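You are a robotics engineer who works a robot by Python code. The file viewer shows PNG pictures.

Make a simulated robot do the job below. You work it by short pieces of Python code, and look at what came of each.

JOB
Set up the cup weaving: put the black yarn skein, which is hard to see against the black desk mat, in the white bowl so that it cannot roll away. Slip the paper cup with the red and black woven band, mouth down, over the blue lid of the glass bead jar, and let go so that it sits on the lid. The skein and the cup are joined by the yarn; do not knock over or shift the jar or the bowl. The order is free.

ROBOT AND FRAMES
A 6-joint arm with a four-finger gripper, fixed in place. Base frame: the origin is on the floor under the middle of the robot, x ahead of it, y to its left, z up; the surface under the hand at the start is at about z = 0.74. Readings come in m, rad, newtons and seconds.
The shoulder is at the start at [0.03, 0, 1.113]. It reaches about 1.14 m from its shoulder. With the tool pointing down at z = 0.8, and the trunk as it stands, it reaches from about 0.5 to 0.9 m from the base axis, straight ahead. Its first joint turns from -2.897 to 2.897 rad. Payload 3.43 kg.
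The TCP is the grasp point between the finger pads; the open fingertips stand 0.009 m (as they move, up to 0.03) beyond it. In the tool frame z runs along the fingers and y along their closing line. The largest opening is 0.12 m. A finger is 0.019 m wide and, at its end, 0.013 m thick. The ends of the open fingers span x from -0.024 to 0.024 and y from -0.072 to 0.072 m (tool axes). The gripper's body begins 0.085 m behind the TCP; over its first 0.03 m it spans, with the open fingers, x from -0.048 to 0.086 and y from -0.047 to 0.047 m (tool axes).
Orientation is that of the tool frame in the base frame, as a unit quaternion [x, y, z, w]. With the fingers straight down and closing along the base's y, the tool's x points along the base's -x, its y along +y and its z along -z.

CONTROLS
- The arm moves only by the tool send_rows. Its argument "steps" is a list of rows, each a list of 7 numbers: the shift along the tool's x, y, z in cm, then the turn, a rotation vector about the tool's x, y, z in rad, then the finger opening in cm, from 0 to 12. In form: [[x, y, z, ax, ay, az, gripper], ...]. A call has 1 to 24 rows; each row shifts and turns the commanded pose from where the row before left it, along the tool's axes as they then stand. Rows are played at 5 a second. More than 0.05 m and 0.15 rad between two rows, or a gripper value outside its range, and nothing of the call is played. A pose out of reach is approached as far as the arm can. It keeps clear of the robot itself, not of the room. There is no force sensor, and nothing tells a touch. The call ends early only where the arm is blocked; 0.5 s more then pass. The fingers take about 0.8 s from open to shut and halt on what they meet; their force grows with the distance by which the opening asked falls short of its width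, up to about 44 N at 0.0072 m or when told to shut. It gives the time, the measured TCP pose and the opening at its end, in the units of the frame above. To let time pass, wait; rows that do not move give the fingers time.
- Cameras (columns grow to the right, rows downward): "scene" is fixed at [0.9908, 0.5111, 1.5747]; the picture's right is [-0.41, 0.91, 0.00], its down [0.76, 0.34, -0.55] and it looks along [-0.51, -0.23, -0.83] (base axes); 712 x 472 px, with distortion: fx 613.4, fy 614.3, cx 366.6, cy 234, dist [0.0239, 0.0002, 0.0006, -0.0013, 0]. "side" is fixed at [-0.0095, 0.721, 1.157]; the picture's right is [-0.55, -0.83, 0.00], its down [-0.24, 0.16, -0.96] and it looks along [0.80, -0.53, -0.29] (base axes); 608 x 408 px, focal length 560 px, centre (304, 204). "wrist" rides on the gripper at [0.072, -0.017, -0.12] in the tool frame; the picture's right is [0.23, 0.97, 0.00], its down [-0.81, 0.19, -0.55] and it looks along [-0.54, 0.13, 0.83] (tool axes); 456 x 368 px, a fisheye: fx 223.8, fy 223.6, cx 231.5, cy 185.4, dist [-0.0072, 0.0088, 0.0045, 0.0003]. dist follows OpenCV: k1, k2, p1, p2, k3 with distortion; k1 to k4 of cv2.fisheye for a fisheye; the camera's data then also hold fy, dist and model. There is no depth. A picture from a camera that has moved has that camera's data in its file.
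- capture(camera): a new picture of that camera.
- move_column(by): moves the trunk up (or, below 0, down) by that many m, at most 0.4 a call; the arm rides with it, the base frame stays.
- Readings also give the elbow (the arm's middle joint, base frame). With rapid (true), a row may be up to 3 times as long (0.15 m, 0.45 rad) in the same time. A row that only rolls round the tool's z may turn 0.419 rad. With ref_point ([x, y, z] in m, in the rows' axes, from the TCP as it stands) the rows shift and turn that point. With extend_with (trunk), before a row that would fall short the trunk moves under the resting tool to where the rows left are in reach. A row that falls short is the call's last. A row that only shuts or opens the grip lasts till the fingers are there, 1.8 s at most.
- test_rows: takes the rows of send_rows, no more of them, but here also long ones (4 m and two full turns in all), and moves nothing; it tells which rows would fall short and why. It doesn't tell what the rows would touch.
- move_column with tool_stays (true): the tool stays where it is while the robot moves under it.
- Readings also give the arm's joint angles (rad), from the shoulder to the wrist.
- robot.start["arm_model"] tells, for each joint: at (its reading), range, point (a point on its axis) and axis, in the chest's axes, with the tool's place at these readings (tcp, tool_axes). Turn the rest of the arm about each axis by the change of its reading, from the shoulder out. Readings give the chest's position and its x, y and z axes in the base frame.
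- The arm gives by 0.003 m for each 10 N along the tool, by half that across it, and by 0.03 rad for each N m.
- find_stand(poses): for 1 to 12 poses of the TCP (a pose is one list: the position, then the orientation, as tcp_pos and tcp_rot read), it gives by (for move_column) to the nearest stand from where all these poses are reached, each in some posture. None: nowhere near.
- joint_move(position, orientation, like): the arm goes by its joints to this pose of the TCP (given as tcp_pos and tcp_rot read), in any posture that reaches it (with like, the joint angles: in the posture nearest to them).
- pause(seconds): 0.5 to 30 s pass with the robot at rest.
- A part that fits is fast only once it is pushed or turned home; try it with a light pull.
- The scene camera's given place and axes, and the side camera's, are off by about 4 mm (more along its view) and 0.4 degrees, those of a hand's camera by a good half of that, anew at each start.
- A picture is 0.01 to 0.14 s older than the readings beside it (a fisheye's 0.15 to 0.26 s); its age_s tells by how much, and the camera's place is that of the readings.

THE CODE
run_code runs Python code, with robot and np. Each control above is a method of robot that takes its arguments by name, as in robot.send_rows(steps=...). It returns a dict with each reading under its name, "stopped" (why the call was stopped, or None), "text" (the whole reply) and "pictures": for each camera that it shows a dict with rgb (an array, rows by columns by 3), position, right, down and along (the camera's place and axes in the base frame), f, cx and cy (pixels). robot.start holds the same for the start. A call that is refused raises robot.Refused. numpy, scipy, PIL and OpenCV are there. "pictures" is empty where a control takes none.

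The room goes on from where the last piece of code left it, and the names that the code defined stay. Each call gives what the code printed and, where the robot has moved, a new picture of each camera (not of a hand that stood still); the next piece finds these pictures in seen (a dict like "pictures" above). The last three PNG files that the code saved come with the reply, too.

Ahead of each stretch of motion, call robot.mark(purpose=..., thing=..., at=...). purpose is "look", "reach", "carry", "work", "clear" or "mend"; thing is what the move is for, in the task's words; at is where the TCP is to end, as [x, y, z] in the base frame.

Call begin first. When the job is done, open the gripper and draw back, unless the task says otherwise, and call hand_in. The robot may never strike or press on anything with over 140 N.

Request:
begin()

```text
The code runs in /workdir/runs/start0.
time: 0.0
tcp_pos: [0.5478, 0.0008, 1.0656]
tcp_rot: [0.0, 1.0, -0.001, 0.0]
opening: 0.1197
joint angles: [0.0, 0.225, 0.0, 2.145, 0.0, 1.569, 0.0]
elbow: [0.1211, 0.0001, 1.5194]
trunk travel left (down, up): [-0.1, 0.44]
chest position: [0.0027, 0.0012, 1.1128]
chest axes: [[1.0, -0.0002, -0.0025], [0.0002, 1.0, -0.0006], [0.0025, 0.0006, 1.0]]
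at 0 s; pictures: scene, wrist, side
```

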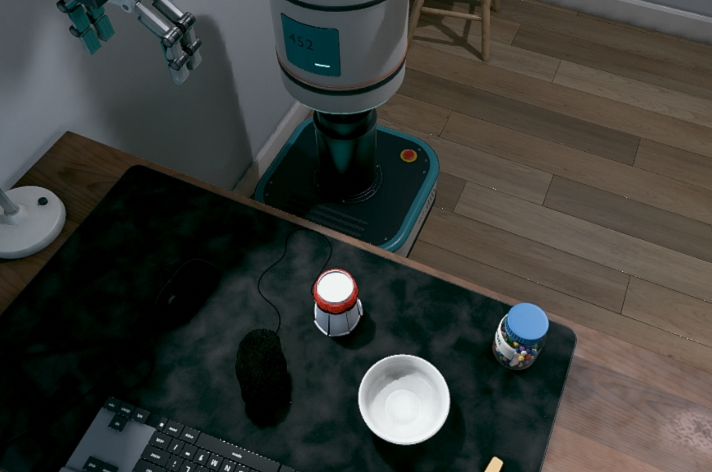

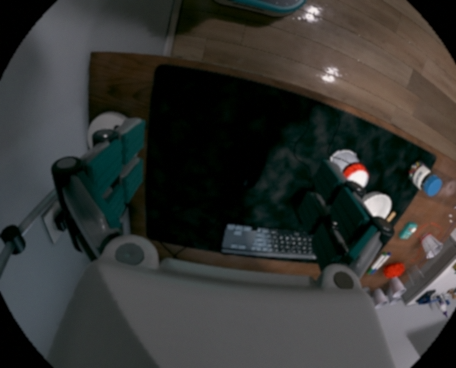

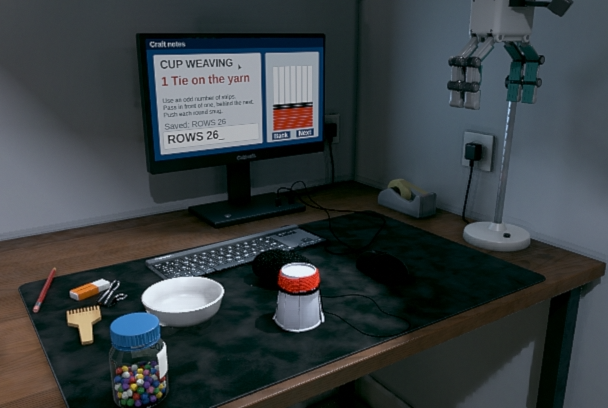

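```python
import cv2
from PIL import Image
S=robot.start
print(S.keys())
print(S['arm_model'])
for k,p in S['pictures'].items():
    print(k,{a:b for a,b in p.items() if a!='rgb'})
def crop(img,box,scale,name,gamma=1.0):
    x0,y0,x1,y1=box
    c=img[y0:y1,x0:x1].astype(np.float32)/255
    c=(c**gamma*255).astype(np.uint8)
    c=cv2.resize(c,None,fx=scale,fy=scale,interpolation=cv2.INTER_CUBIC)
    Image.fromarray(c).save(name)
P0=S['pictures']
crop(P0['scene']['rgb'],(140,200,600,472),3,'a.png',0.55)
crop(P0['side']['rgb'],(80,200,460,408),3,'b.png',0.55)
crop(P0['wrist']['rgb'],(0,0,456,368),3,'c.png',0.55)
```

```text
dict_keys(['stopped', 'text', 'time', 'tcp_pos', 'tcp_rot', 'opening', 'joint angles', 'elbow', 'trunk travel left (down, up)', 'chest position', 'chest axes', 'pictures', 'arm_model'])
{'at': [0.00017, 0.2248, 0.0, 2.14431, 0.0, 1.56923, 0.0], 'range': [[-2.86234, 2.86234], [-0.90757, 1.46608], [0.0, 0.0], [0.48869, 2.9147], [-2.86234, 2.86234], [-2.00713, 2.00713], [-3.00197, 3.00197]], 'point': [[0.0277, -0.0006, -0.1742], [0.0273, -0.0007, 0.0008], [0.0548, -0.0007, 0.1225], [0.119, -0.0009, 0.4066], [0.4421, -0.0009, 0.199], [0.5421, -0.0009, 0.1992], [0.5423, -0.0009, 0.1342]], 'axis': [[0.0025, 0.0006, -1.0], [0.0, 0.0, 0.0], [0.0, 0.0, 0.0], [0.0, 0.0, 0.0], [1.0, -0.0002, 0.0025], [0.0002, 1.0, 0.0005], [0.004, 0.0005, -1.0]], 'slides': [False, False, False, False, False, False, False], 'tcp': [0.5431, -0.0008, -0.0438], 'tool_axes': [[-1.0, 0.0003, -0.004], [0.0002, 1.0, 0.0005], [0.004, 0.0005, -1.0]]}
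scene {'position': array([0.9908, 0.5111, 1.5747]), 'right': array([-0.4131,  0.9107,  0.    ]), 'down': array([ 0.7577,  0.3438, -0.5547]), 'along': array([-0.5051, -0.2292, -0.8321]), 'f': 613.4, 'cx': 366.6, 'cy': 234.0, 'fy': 614.3, 'dist': array([ 0.0239,  0.0002,  0.0006, -0.0013,  0.    ]), 'model': 'radial', 'age_s': 0.023}
wrist {'position': array([ 0.4777, -0.0166,  1.1861]), 'right': array([-2.303e-01,  9.731e-01,  6.000e-04]), 'down': array([0.8119, 0.1918, 0.5513]), 'along': array([ 0.5364,  0.1274, -0.8343]), 'f': 223.8, 'cx': 231.5, 'cy': 185.4, 'fy': 223.6, 'dist': array([-0.0072,  0.0088,  0.0045,  0.0003]), 'model': 'fisheye', 'age_s': 0.17}
side {'position': array([-0.0095,  0.721 ,  1.157 ]), 'right': array([-0.5545, -0.8322,  0.    ]), 'down': array([-0.2383,  0.1588, -0.9581]), 'along': array([ 0.7973, -0.5313, -0.2863]), 'f': 560.5, 'cx': 304.0, 'cy': 204.0, 'age_s': 0.043}
at 0 s; pictures: a.png, b.png, c.png
```

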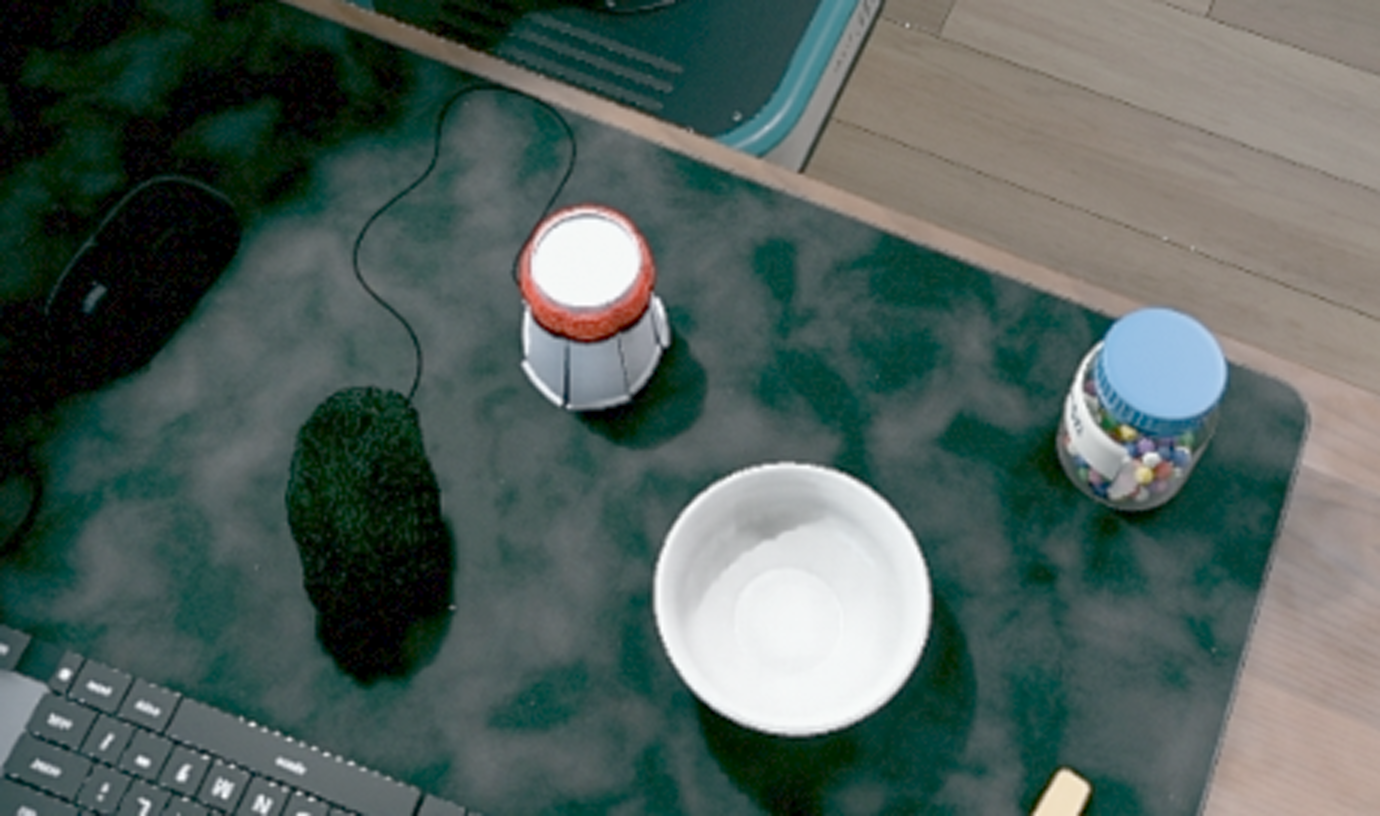

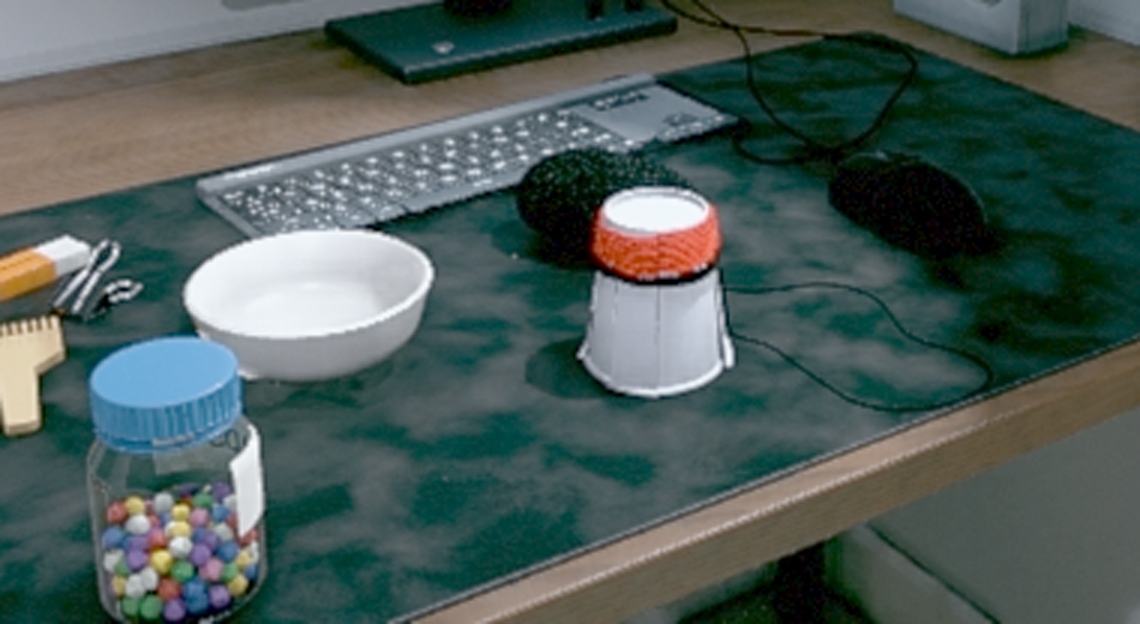

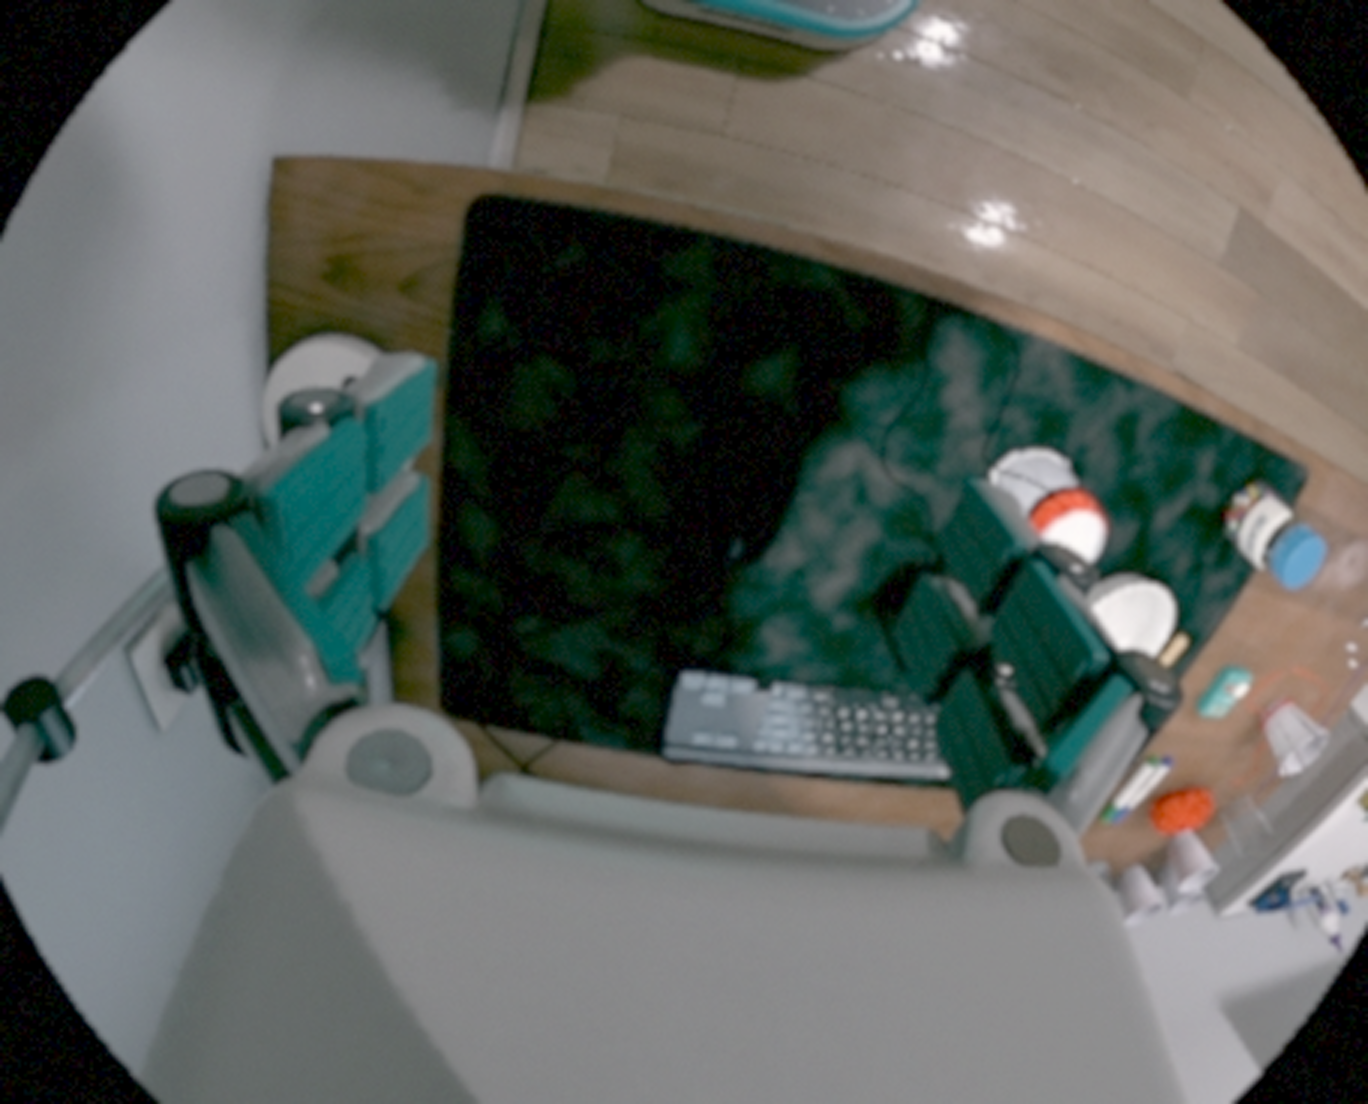

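```python
from scipy.spatial.transform import Rotation as Rot
from scipy.optimize import least_squares
def camR(c):
    R=np.stack([c['right'],c['down'],c['along']],1).astype(float)
    u,s,vt=np.linalg.svd(R); return u@vt
def proj(c,P):
    P=np.atleast_2d(np.array(P,float))
    q=(P-c['position'])@camR(c)
    f=c['f'];fy=c.get('fy',f)
    if c.get('model')=='fisheye':
        r=np.hypot(q[:,0],q[:,1]); th=np.arctan2(r,q[:,2]); k=c['dist']
        td=th*(1+k[0]*th**2+k[1]*th**4+k[2]*th**6+k[3]*th**8)
        x=q[:,0]/np.maximum(r,1e-9)*td;y=q[:,1]/np.maximum(r,1e-9)*td
    else:
        x=q[:,0]/q[:,2];y=q[:,1]/q[:,2]
        if c.get('dist') is not None:
            k1,k2,p1,p2,k3=c['dist'];r2=x*x+y*y
            g=1+k1*r2+k2*r2**2+k3*r2**3
            x,y=x*g+2*p1*x*y+p2*(r2+2*x*x), y*g+p1*(r2+2*y*y)+2*p2*x*y
    return np.stack([c['cx']+f*x,c['cy']+fy*y],1)
def ray(c,uv):
    f=c['f'];fy=c.get('fy',f)
    K=np.array([[f,0,c['cx']],[0,fy,c['cy']],[0,0,1.]])
    if c.get('model')=='fisheye':
        x=(uv[0]-c['cx'])/f;y=(uv[1]-c['cy'])/fy;td=np.hypot(x,y);k=c['dist'];th=td
        for i in range(30): th=td/(1+k[0]*th**2+k[1]*th**4+k[2]*th**6+k[3]*th**8)
        d=np.array([x/td*np.sin(th),y/td*np.sin(th),np.cos(th)])
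    else:
        D=c.get('dist'); D=np.zeros(5) if D is None else np.array(D)
        p=cv2.undistortPoints(np.array([[uv]],float),K,D)[0,0]
        d=np.array([p[0],p[1],1.])
    d=camR(c)@d
    return d/np.linalg.norm(d)
def onz(c,uv,z):
    d=ray(c,uv); return c['position']+d*(z-c['position'][2])/d[2]
def tri(*obs):
    A=np.zeros((3,3));b=np.zeros(3)
    for c,uv in obs:
        d=ray(c,uv);M=np.eye(3)-np.outer(d,d);A+=M;b+=M@c['position']
    p=np.linalg.solve(A,b)
    return p,[np.round(proj(c,p)[0]-uv,1) for c,uv in obs]
def gridcrop(img,box,scale,name,gamma=1.0,step=10,curves=None,pts=None,ret=False):
    x0,y0,x1,y1=box
    c=img[y0:y1,x0:x1].astype(np.float32)/255
    c=(c**gamma*255).astype(np.uint8)
    c=cv2.resize(c,None,fx=scale,fy=scale,interpolation=cv2.INTER_CUBIC)
    T=lambda u,v:(int(round((u-x0+.5)*scale-.5)),int(round((v-y0+.5)*scale-.5)))
    if step:
        for u in range((x0//step+1)*step,x1,step):
            X=T(u,0)[0]; cv2.line(c,(X,0),(X,8),(255,255,0),1); cv2.putText(c,str(u),(X-12,20),0,0.38,(255,255,0),1)
        for v in range((y0//step+1)*step,y1,step):
            Y=T(0,v)[1]; cv2.line(c,(0,Y),(8,Y),(255,255,0),1); cv2.putText(c,str(v),(10,Y+4),0,0.38,(255,255,0),1)
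        for u in range((x0//step+1)*step,x1,step):
            for v in range((y0//step+1)*step,y1,step):
                cv2.circle(c,T(u,v),1,(255,255,0),-1)
    for cu in (curves or []):
        q=np.array([T(*p) for p in cu],np.int32); cv2.polylines(c,[q],False,(255,0,255),1,cv2.LINE_AA)
    for p in (pts if pts is not None else []):
        cv2.circle(c,T(*p),3,(0,255,0),1)
    if ret: return c
    Image.fromarray(c).save(name)
sc,sd,wr=P0['scene'],P0['side'],P0['wrist']
def hcat(ims,name):
    H=max(i.shape[0] for i in ims)
    Image.fromarray(np.concatenate([np.pad(i,((0,H-i.shape[0]),(0,4),(0,0))) for i in ims],1)).save(name)
hcat([gridcrop(sc['rgb'],(300,255,375,345),9,None,0.7,ret=True),gridcrop(sd['rgb'],(260,250,340,340),9,None,0.7,ret=True)],'a.png')
hcat([gridcrop(sc['rgb'],(485,295,560,380),9,None,0.7,ret=True),gridcrop(sd['rgb'],(100,305,180,408),9,None,0.7,ret=True)],'b.png')
hcat([gridcrop(sc['rgb'],(220,315,310,440),7,None,0.45,ret=True),gridcrop(sd['rgb'],(235,235,335,310),8,None,0.45,ret=True)],'c.png')
print('cup top',tri((sc,(335.3,286.7)),(sd,(298.3,270))))
print('lid top',tri((sc,(527.7,321)),(sd,(134.5,324.5))))
print('bowl',tri((sc,(404,398.5)),(sd,(182.7,294.5))))
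```

```text
cup top (array([0.63409818, 0.3018672 , 0.82556845]), [array([0.2, 0.2]), array([ 0.2, -0.1])])
lid top (array([0.58174641, 0.56014449, 0.83834073]), [array([1.3, 0.9]), array([ 1.7, -0.4])])
bowl (array([0.72779568, 0.44657143, 0.78704375]), [array([0.7, 0.7]), array([ 0.8, -0.2])])
at 0 s; pictures: a.png, b.png, c.png
```

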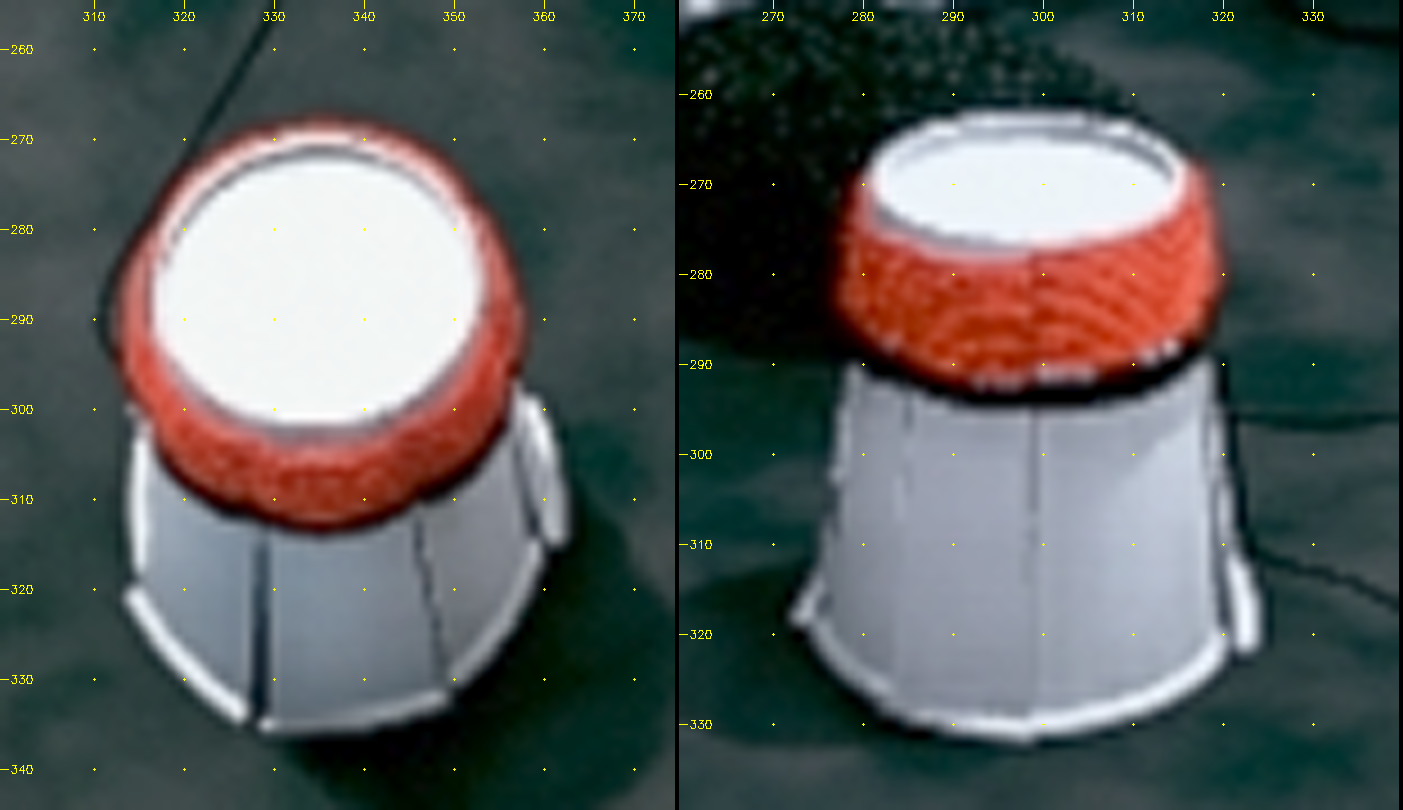

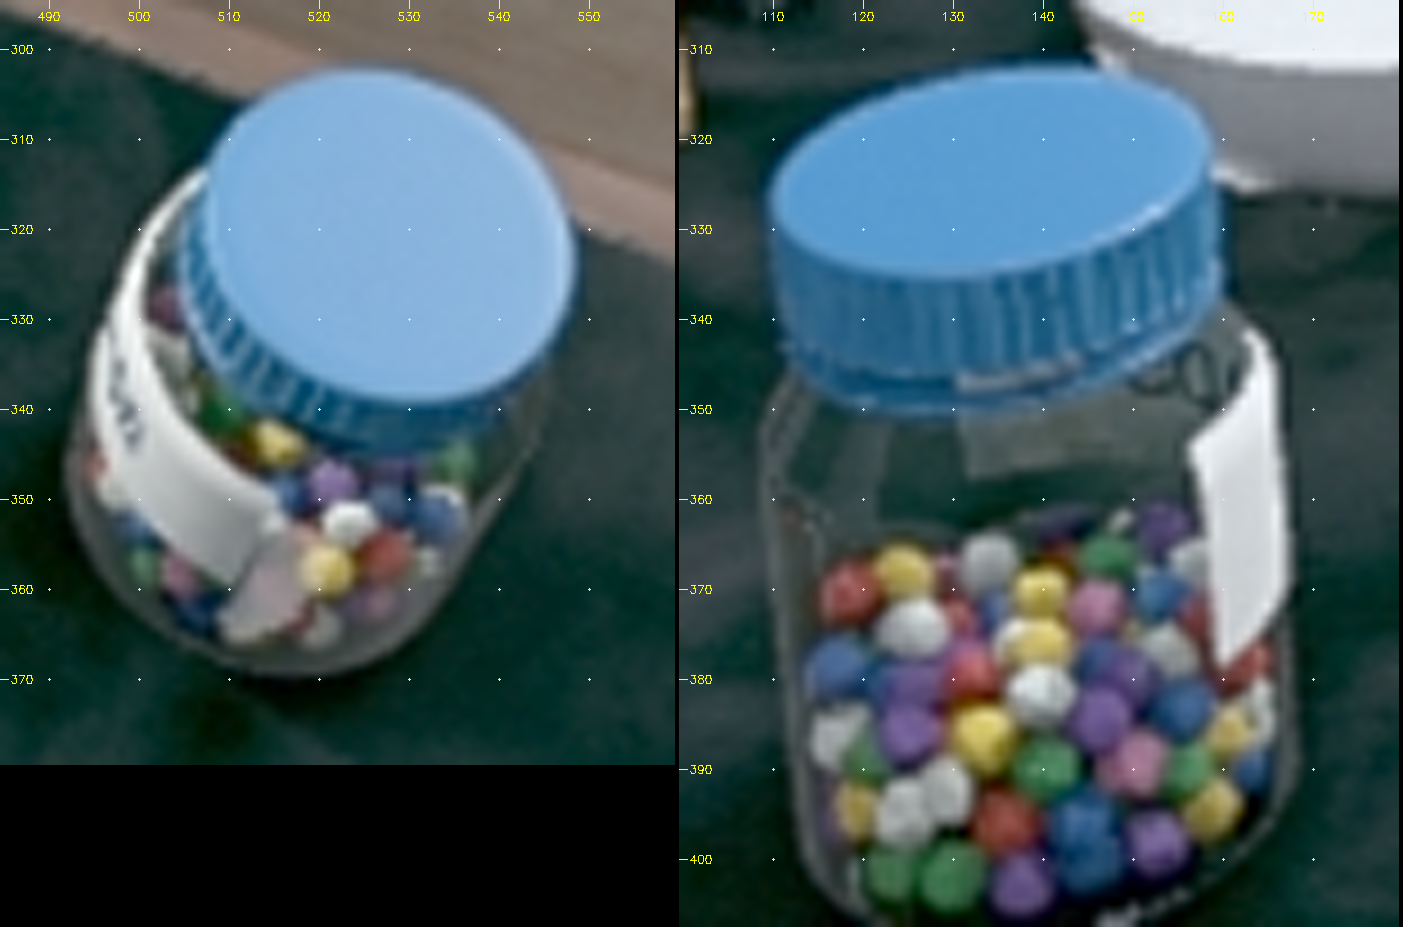

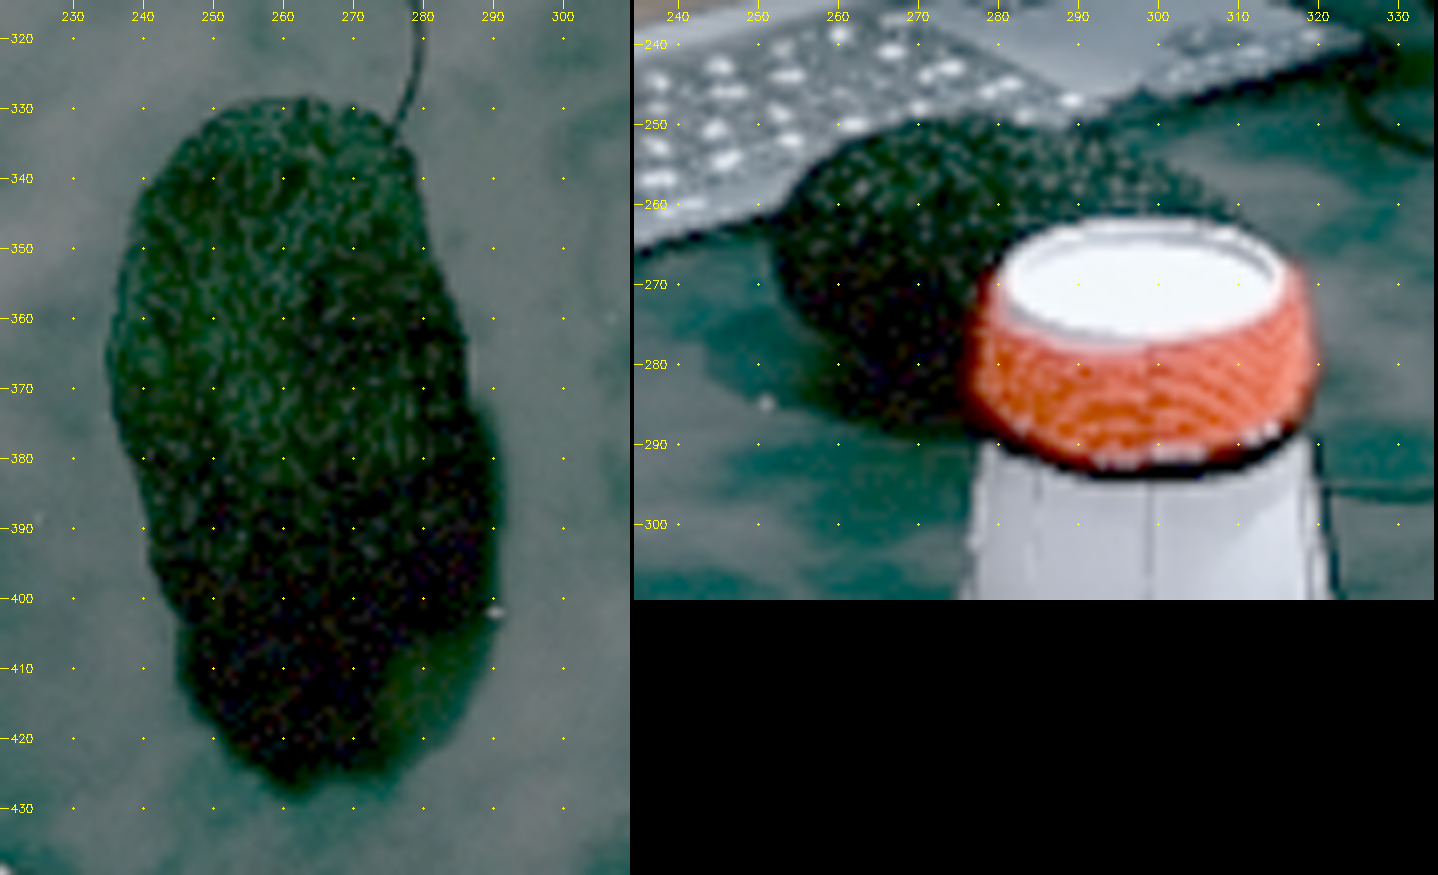

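```python
def circ(x,y,z,r,n=120):
    t=np.linspace(0,2*np.pi,n); return np.stack([x+r*np.cos(t),y+r*np.sin(t),z+0*t],1)
def fitcirc(obs,x0,fix={}):
    idx=[i for i in range(4) if i not in fix]
    def full(v):
        p=np.array(x0,float)
        p[idx]=v
        for k,a in fix.items(): p[k]=a
        return p
    def res(v):
        p=full(v);out=[]
        for c,pts in obs:
            q=proj(c,circ(*p,n=241))
            a=q[:-1];d=q[1:]-a
            for u in np.array(pts,float):
                t=np.clip(((u-a)*d).sum(1)/(d*d).sum(1),0,1)
                e=u-(a+t[:,None]*d);n=np.linalg.norm(e,axis=1);i=n.argmin()
                out.append(n[i]*np.sign(e[i]@(u-q.mean(0))))
        return out
    r=least_squares(res,np.array(x0,float)[idx],x_scale=0.001,diff_step=1e-5)
    return np.round(full(r.x),4),round(float(np.sqrt(np.mean(r.fun**2))),2)
def G(x0,y0,s,pts,off=0): return [((a-off+.5)/s-.5+x0,(b+.5)/s-.5+y0) for a,b in pts]
lid_sc=G(485,295,9,[(360,67),(290,80),(230,125),(205,195),(215,270),(260,340),(330,385),(410,402),(490,385),(550,335),(577,260),(560,185),(510,118),(440,78)])
lid_sd=G(100,305,9,[(770,200),(800,145),(880,98),(970,72),(1060,65),(1150,80),(1200,115),(1212,150),(1170,205),(1080,252),(980,275),(890,275),(810,252)],679)
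print('lid',fitcirc([(sc,lid_sc),(sd,lid_sd)],[.58,.56,.838,.028]))
for z in (.83,.835,.84):
    print(z,fitcirc([(sc,lid_sc)],[.58,.56,.838,.028],{2:z}),fitcirc([(sd,lid_sd)],[.58,.56,.838,.028],{2:z}))
ct_sc=G(300,255,9,[(320,128),(240,147),(175,205),(150,285),(170,360),(230,412),(315,430),(400,408),(465,350),(487,275),(462,195),(400,145)])
ct_sd=G(260,250,9,[(868,185),(890,145),(950,118),(1030,110),(1110,118),(1170,145),(1188,178),(1165,215),(1100,240),(1030,247),(950,242),(890,218)],679)
print('cuptop',fitcirc([(sc,ct_sc),(sd,ct_sd)],[.634,.30,.826,.025]))
cb_sc=G(300,255,9,[(125,598),(180,675),(245,724),(330,732),(445,703),(500,650),(565,540),(566,480),(128,500)])
cb_sd=G(260,250,9,[(790,618),(830,675),(900,720),(1020,741),(1130,722),(1200,685),(1258,645),(1260,600)],679)
print('cupmouth',fitcirc([(sc,cb_sc),(sd,cb_sd)],[.634,.30,.745,.038]))
jb_sc=G(485,295,9,[(65,465),(85,555),(150,630),(230,668),(300,677),(380,655),(440,610)])
print('jar base', fitcirc([(sc,jb_sc)],[.582,.56,.75,.033],{2:.75}))
def mask_pts(c,box,th):
    x0,y0,x1,y1=box
    g=cv2.resize(c['rgb'][y0:y1,x0:x1].min(2),None,fx=6,fy=6,interpolation=cv2.INTER_CUBIC)
    cs,_=cv2.findContours((g>th).astype(np.uint8),cv2.RETR_EXTERNAL,cv2.CHAIN_APPROX_NONE)
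    k=max(cs,key=cv2.contourArea)[:,0]
    return np.array(G(x0,y0,6,k))
b_sc=mask_pts(sc,(350,345,460,452),110)[::40]
b_sd=G(80,200,3,[(184,298),(200,265),(250,240),(320,229),(390,236),(425,255),(434,275),(410,305),(350,333),(280,342),(220,332)])
print('bowl',fitcirc([(sc,b_sc),(sd,b_sd)],[.728,.447,.787,.06]))
yarn=G(140,200,3,[(412,400),(420,360),(408,325),(375,297),(356,265),(362,230),(395,200),(430,172),(440,120),(455,96),(490,87),(530,96),(565,120),(574,155),(560,190),(535,230),(515,265)])
Y=np.array([onz(sc,u,.743) for u in yarn]);print(np.round(Y,3),np.linalg.norm(np.diff(Y,axis=0),axis=1).sum())
print('yarn pt',tri((sc,(279.5,320)),(sd,(350,295))))
print('white speck',tri((sc,(290.5,402)),(sd,(251,285))))
r=robot.capture(camera='scene');print(np.abs(r['pictures']['scene']['rgb'].astype(int)-sc['rgb']).mean(), r.get('time'))
```

```text
lid (array([0.5814, 0.5597, 0.8401, 0.0271]), 1.11)
0.83 (array([0.5753, 0.5585, 0.83  , 0.0273]), 0.2) (array([0.6008, 0.5569, 0.83  , 0.0281]), 0.16)
0.835 (array([0.5781, 0.5582, 0.835 , 0.0271]), 0.2) (array([0.5915, 0.5595, 0.835 , 0.0277]), 0.16)
0.84 (array([0.5809, 0.5579, 0.84  , 0.027 ]), 0.2) (array([0.5822, 0.562 , 0.84  , 0.0273]), 0.16)
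cuptop (array([0.6332, 0.3012, 0.827 , 0.0265]), 0.59)
cupmouth (array([0.6339, 0.3016, 0.7456, 0.0379]), 0.92)
jar base (array([0.5823, 0.5581, 0.75  , 0.0319]), 0.19)
bowl (array([0.7267, 0.4447, 0.7891, 0.0599]), 0.75)
[[0.699 0.234 0.743]
 [0.679 0.227 0.743]
 [0.664 0.213 0.743]
 [0.657 0.19  0.743]
 [0.645 0.172 0.743]
 [0.626 0.164 0.743]
 [0.603 0.171 0.743]
 [0.581 0.179 0.743]
 [0.55  0.168 0.743]
 [0.532 0.168 0.743]
 [0.519 0.183 0.743]
 [0.516 0.205 0.743]
 [0.522 0.23  0.743]
 [0.54  0.244 0.743]
 [0.562 0.247 0.743]
 [0.589 0.246 0.743]
 [0.612 0.246 0.743]] 0.36922315195021016
yarn pt (array([0.66432742, 0.20373941, 0.73545574]), [array([ -8.3, -11.9]), array([-11.9,   5.9])])
white speck (array([0.78228967, 0.3027023 , 0.74460179]), [array([0.5, 0.5]), array([ 0.5, -0.2])])
0.747809940963626 None
at 0 s; pictures: none, as the robot has not moved
```

```python
def avg(cam,n=12):
    ps=[robot.capture(camera=cam)['pictures'][cam] for i in range(n)]
    c=dict(ps[-1]); c['rgb']=np.mean([p['rgb'].astype(np.float32) for p in ps],0); return c
scA=avg('scene',16); sdA=avg('side',16); wrA=avg('wrist',16)
def boost(c,g): return np.clip(c['rgb']*g,0,255)
hcat([gridcrop(boost(scA,4),(220,315,310,440),7,None,0.55,ret=True),gridcrop(boost(sdA,4),(235,235,335,310),8,None,0.55,ret=True)],'a.png')
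gridcrop(boost(wrA,3),(230,90,420,260),6,'b.png',0.55)
print(scA['rgb'][400:430:3,262].round(1))
```

```text
[[0.2 0.3 0.2]
 [0.4 0.4 0.6]
 [0.  0.2 0.2]
 [0.3 0.2 0.4]
 [0.2 0.2 0.1]
 [0.2 0.4 0.2]
 [0.3 0.2 0.3]
 [0.5 0.5 0.5]
 [0.2 0.4 0.2]
 [0.  3.8 0.1]]
at 0 s; pictures: a.png, b.png
```

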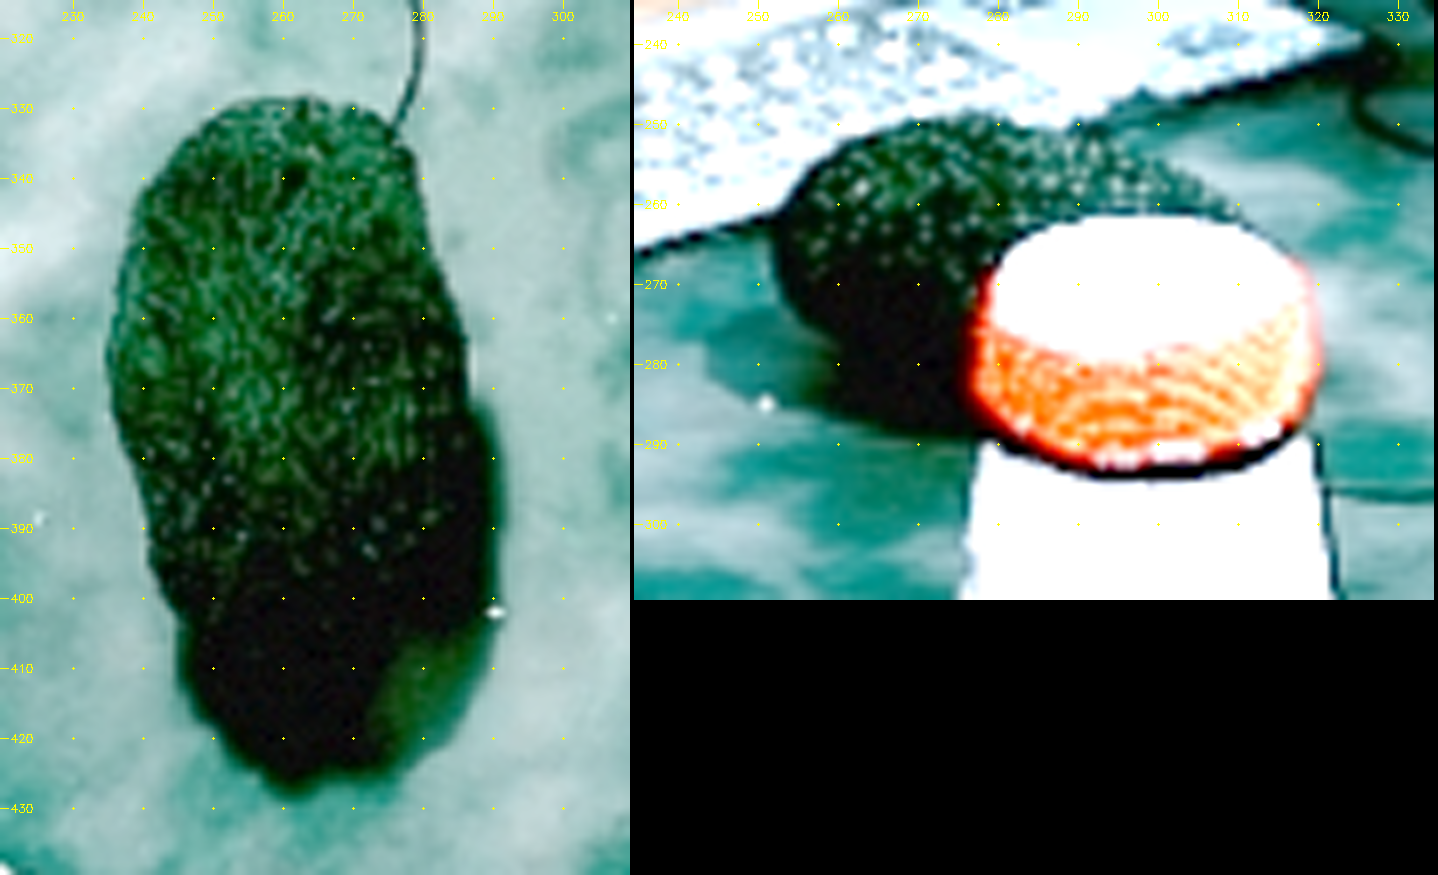

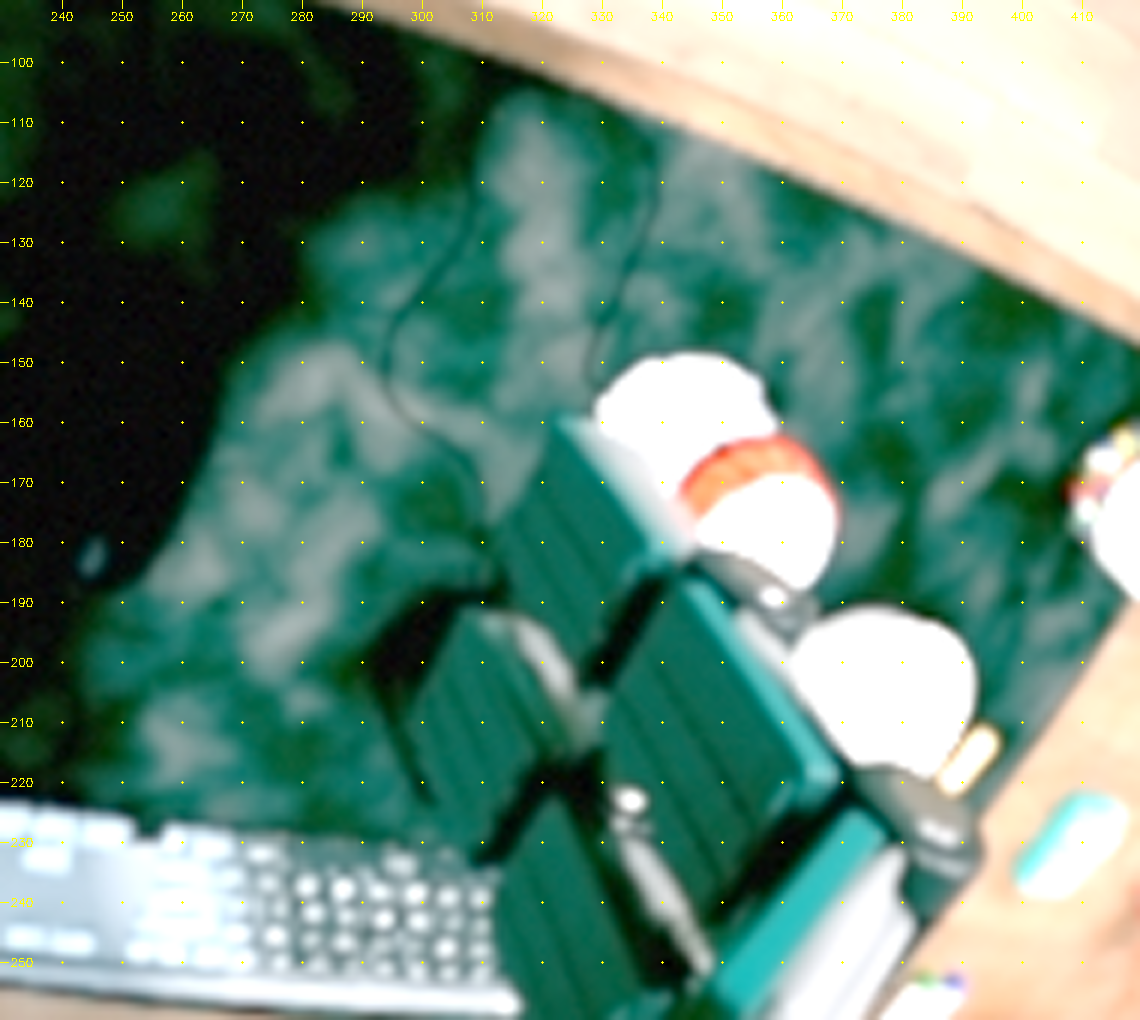

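```python
from scipy.spatial import ConvexHull
def skein(p,n=2.6):
    x,y,z,yaw,L,R,Rz=p
    a=np.linspace(-np.pi/2,np.pi/2,41)[:,None];b=np.linspace(0,2*np.pi,48)[None]
    s=np.sign(np.sin(a))*np.abs(np.sin(a))**(2/n);r=np.abs(np.cos(a))**(2/n)
    q=np.stack([L*s+0*b,R*r*np.cos(b),Rz*r*np.sin(b)],-1).reshape(-1,3)
    return q@Rot.from_euler('z',yaw).as_matrix().T+[x,y,z]
def hull(c,P):
    q=proj(c,P);h=ConvexHull(q);return q[np.r_[h.vertices,h.vertices[0]]],h
sk_sc=G(220,315,7,[(305,97),(240,103),(190,135),(140,195),(118,270),(107,360),(122,440),(140,510),(155,575),(188,620),(350,108),(412,150),(432,240),(455,310),(468,380)])
sk_sd=G(235,235,8,[(772,240),(785,195),(825,150),(880,125),(960,116),(1040,130),(1130,145),(1180,175),(1235,210),(780,290),(815,330)],634)
def rs(v,n):
    p=[v[0],v[1],.744+v[5],v[2],v[3],v[4],v[5]]
    P=skein(p,n);o=[]
    for c,pts in((sc,sk_sc),(sd,sk_sd)):
        _,h=hull(c,P);o+=list((np.array(pts)@h.equations[:,:2].T+h.equations[:,2]).max(1))
    return o
for n in (2,2.5,3):
    r=least_squares(rs,[.745,.245,.45,.055,.033,.03],args=(n,),x_scale=[.01,.01,.2,.01,.01,.01]);print(n,r.x.round(4),np.sqrt(np.mean(r.fun**2)))
    if n==2.5: v=r.x
pS=[v[0],v[1],.744+v[5],v[2],v[3],v[4],v[5]]
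hcat([gridcrop(boost(scA,4),(220,315,310,440),7,None,0.55,curves=[hull(sc,skein(pS,2.5))[0]],ret=True),gridcrop(boost(sdA,4),(235,235,335,310),8,None,0.55,curves=[hull(sd,skein(pS,2.5))[0]],ret=True)],'a.png')
gridcrop(boost(wrA,3),(230,90,420,260),6,'b.png',0.55,curves=[hull(wr,skein(pS,2.5))[0],proj(wr,circ(.6332,.3012,.827,.0265)),proj(wr,circ(.6339,.3016,.7456,.0379)),proj(wr,circ(.7267,.4447,.789,.06))])
# monitor
print('monitor side pts')
for u in [(137,33),(325,33),(149,174),(323,145)]:
    d=ray(sd,u); print(u,[np.round(sd['position']+d*(x-sd['position'][0])/d[0],3) for x in (.95,1.0,1.05)])
for u in [(189,210),(214,227),(305,210),(146,262),(163,280),(322,241),(296,226),(496,240)]:
    print(u,onz(sd,u,.75).round(3))
```

```text
2 [0.764  0.2497 0.5937 0.0598 0.0343 0.0281] 0.854559129306585
2.5 [0.7637 0.2497 0.6063 0.0566 0.0334 0.0277] 0.7125640051206948
3 [0.7635 0.2497 0.6144 0.0543 0.0328 0.0275] 0.813190592690744
monitor side pts
(137, 33) [array([0.95 , 0.413, 1.163]), array([1.   , 0.397, 1.163]), array([1.05 , 0.381, 1.163])]
(325, 33) [array([0.95 , 0.031, 1.164]), array([ 1.   , -0.005,  1.164]), array([ 1.05 , -0.041,  1.164])]
(149, 174) [array([0.95 , 0.413, 0.923]), array([1.   , 0.397, 0.911]), array([1.05 , 0.38 , 0.899])]
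(323, 145) [array([0.95 , 0.033, 0.936]), array([ 1.   , -0.003,  0.924]), array([ 1.05 , -0.039,  0.912])]
(189, 210) [1.237 0.229 0.75 ]
(214, 227) [1.086 0.232 0.75 ]
(305, 210) [ 1.08  -0.008  0.75 ]
(146, 262) [0.971 0.425 0.75 ]
(163, 280) [0.875 0.427 0.75 ]
(322, 241) [0.88  0.084 0.75 ]
(296, 226) [0.99  0.076 0.75 ]
(496, 240) [ 0.683 -0.222  0.75 ]
at 0 s; pictures: a.png, b.png
```

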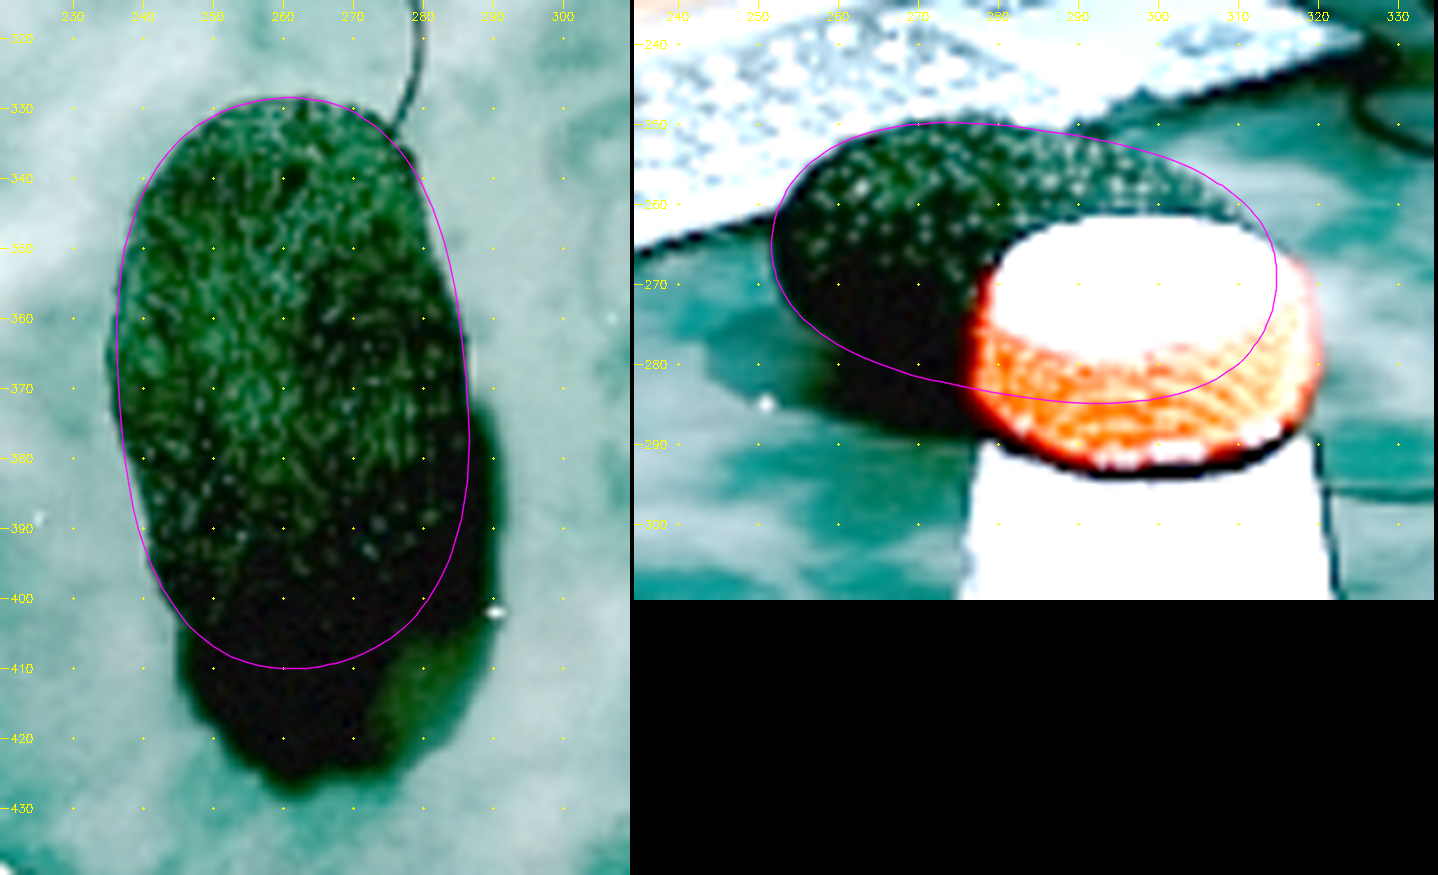

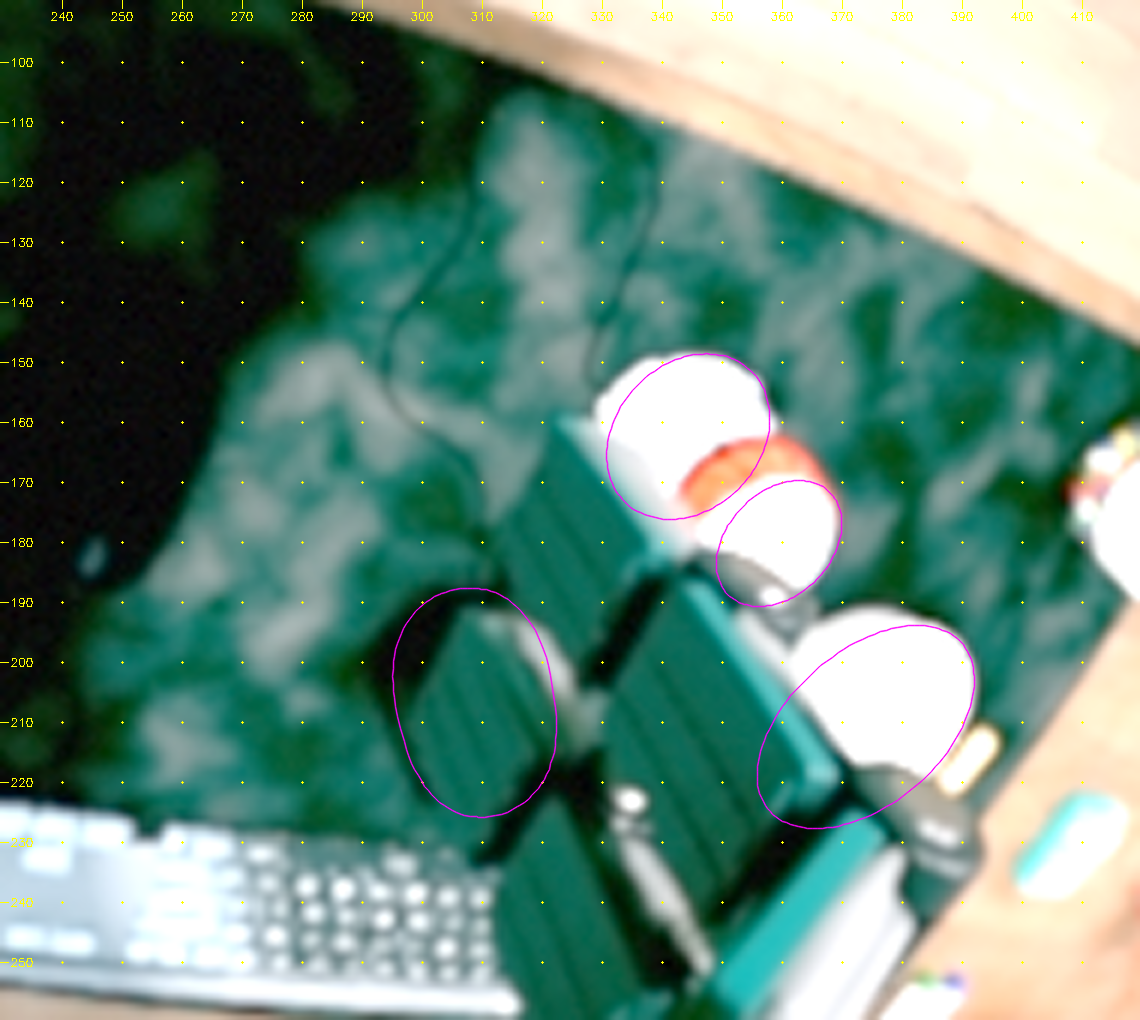

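```python
from scipy.interpolate import CubicSpline, PchipInterpolator
R0=Rot.from_quat([0,1,0,0])
def Ry(yaw): return Rot.from_euler('z',yaw)*R0
cmd={'p':np.array(S['tcp_pos'],float),'R':Rot.from_quat(S['tcp_rot']),'g':12.0}
def plan(wps,R1=None,g1=None,vmax=0.04,n=None,rspan=(0,1),gspan=(0,1),ease=(True,True)):
    pts=np.vstack([cmd['p']]+[np.array(w,float) for w in wps])
    d=np.r_[0,np.cumsum(np.linalg.norm(np.diff(pts,axis=0),axis=1))]
    f=PchipInterpolator(d,pts)
    u=np.linspace(0,d[-1],600);q=f(u);s=np.r_[0,np.cumsum(np.linalg.norm(np.diff(q,axis=0),axis=1))]
    R1=cmd['R'] if R1 is None else R1; g1=cmd['g'] if g1 is None else g1
    rv=(cmd['R'].inv()*R1).as_rotvec()
    for N in ([n] if n else range(2,25)):
        k=np.arange(N)+1.0
        w=np.ones(N)
        if ease[0]: w=np.minimum(w,k/3)
        if ease[1]: w=np.minimum(w,(N+1-k)/3.5)
        fr=np.cumsum(w)/w.sum()
        a=np.clip((fr-rspan[0])/(rspan[1]-rspan[0]),0,1)
        if s[-1]*w.max()/w.sum()<=vmax and np.diff(np.r_[0,a]).max()*np.linalg.norm(rv)<=0.14: break
    b=np.clip((fr-gspan[0])/(gspan[1]-gspan[0]),0,1)
    return [(f(np.interp(x*s[-1],s,u)),cmd['R']*Rot.from_rotvec(rv*aa),cmd['g']+(g1-cmd['g'])*bb) for x,aa,bb in zip(fr,a,b)]
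def torows(poses):
    p,R=cmd['p'],cmd['R'];rows=[]
    for p1,R1,g in poses:
        rows.append([float(x) for x in [*(R.inv().apply(p1-p)*100),*(R.inv()*R1).as_rotvec(),g]]);p,R=p1,R1
    return rows
def go(poses):
    global last
    last=robot.send_rows(steps=torows(poses))
    cmd['p'],cmd['R'],cmd['g']=np.array(poses[-1][0]),poses[-1][1],poses[-1][2]
    print(last['text'])
    print('err mm',((np.array(last['tcp_pos'])-cmd['p'])*1000).round(1),'rot',(Rot.from_quat(last['tcp_rot'])*cmd['R'].inv()).as_rotvec().round(4),'stopped',last['stopped'])
    return last
ps=plan([(0.72,0.20,0.955),(0.763,0.25,0.865)],Ry(0.6),10.0,vmax=0.046,rspan=(0,.9))
print(len(ps)); t=robot.test_rows(steps=torows(ps)); print(t['text'])
print(robot.find_stand(poses=[[*p,*Ry(y).as_quat()] for p,y in [((.763,.25,.785),.6),((.727,.445,.87),.6),((.727,.445,.80),.6),((.634,.301,.82),.6),((.581,.56,.96),.6)]])['text'])
```

```text
12
every row is in reach
by: 0.0
at 0 s; pictures: scene, wrist, side
```

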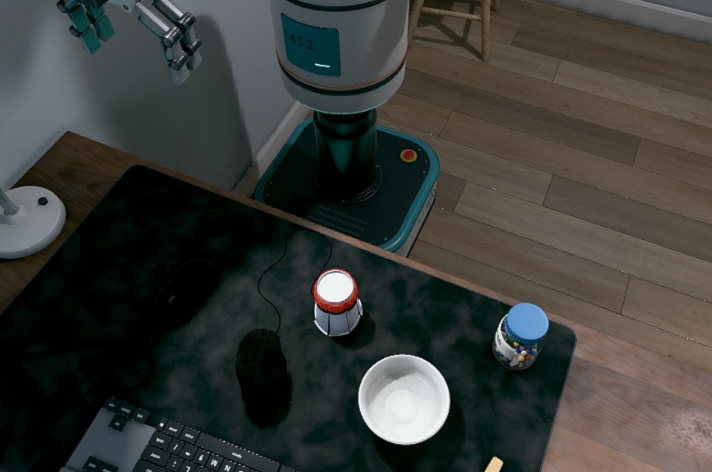

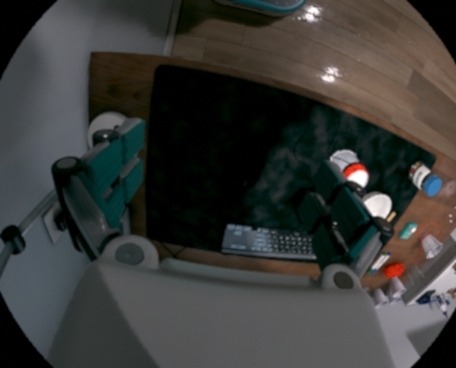

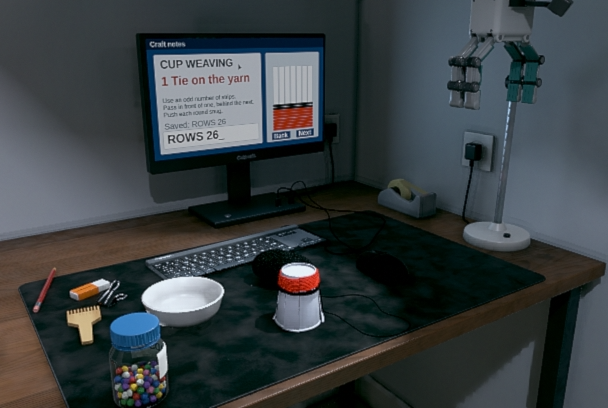

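```python
robot.mark(purpose='reach',thing='black yarn skein',at=[0.763,0.25,0.865])
r1=go(ps)
sc1,sd1,wr1=avg('scene',8),avg('side',8),avg('wrist',12)
gridcrop(boost(wr1,2.5),(60,20,440,300),3,'a.png',0.55,step=20,curves=[hull(wr1,skein(pS,2.5))[0],proj(wr1,circ(.6332,.3012,.827,.0265)),proj(wr1,circ(.6339,.3016,.7456,.0379)),proj(wr1,circ(.7267,.4447,.789,.06)),proj(wr1,circ(.5814,.5597,.84,.027))])
```

```text
time: 4.2
tcp_pos: [0.7639, 0.2484, 0.8675]
tcp_rot: [-0.297, 0.955, 0.0, -0.001]
opening: 0.0997
joint angles: [-0.326, 1.018, 0.0, 2.175, 0.0, 1.569, -0.276]
elbow: [0.3652, 0.1148, 1.333]
joints allow a turn about the tool's z of: [3.142, -2.618]
trunk travel left (down, up): [-0.1, 0.44]
chest position: [0.0048, 0.0026, 1.1124]
chest axes: [[1.0, 0.0, -0.004], [0.0, 1.0, -0.0018], [0.004, 0.0018, 1.0]]
err mm [ 0.9 -1.6  2.5] rot [-0.0006  0.0019  0.003 ] stopped None
at 4 s; pictures: scene, wrist, side, a.png
```

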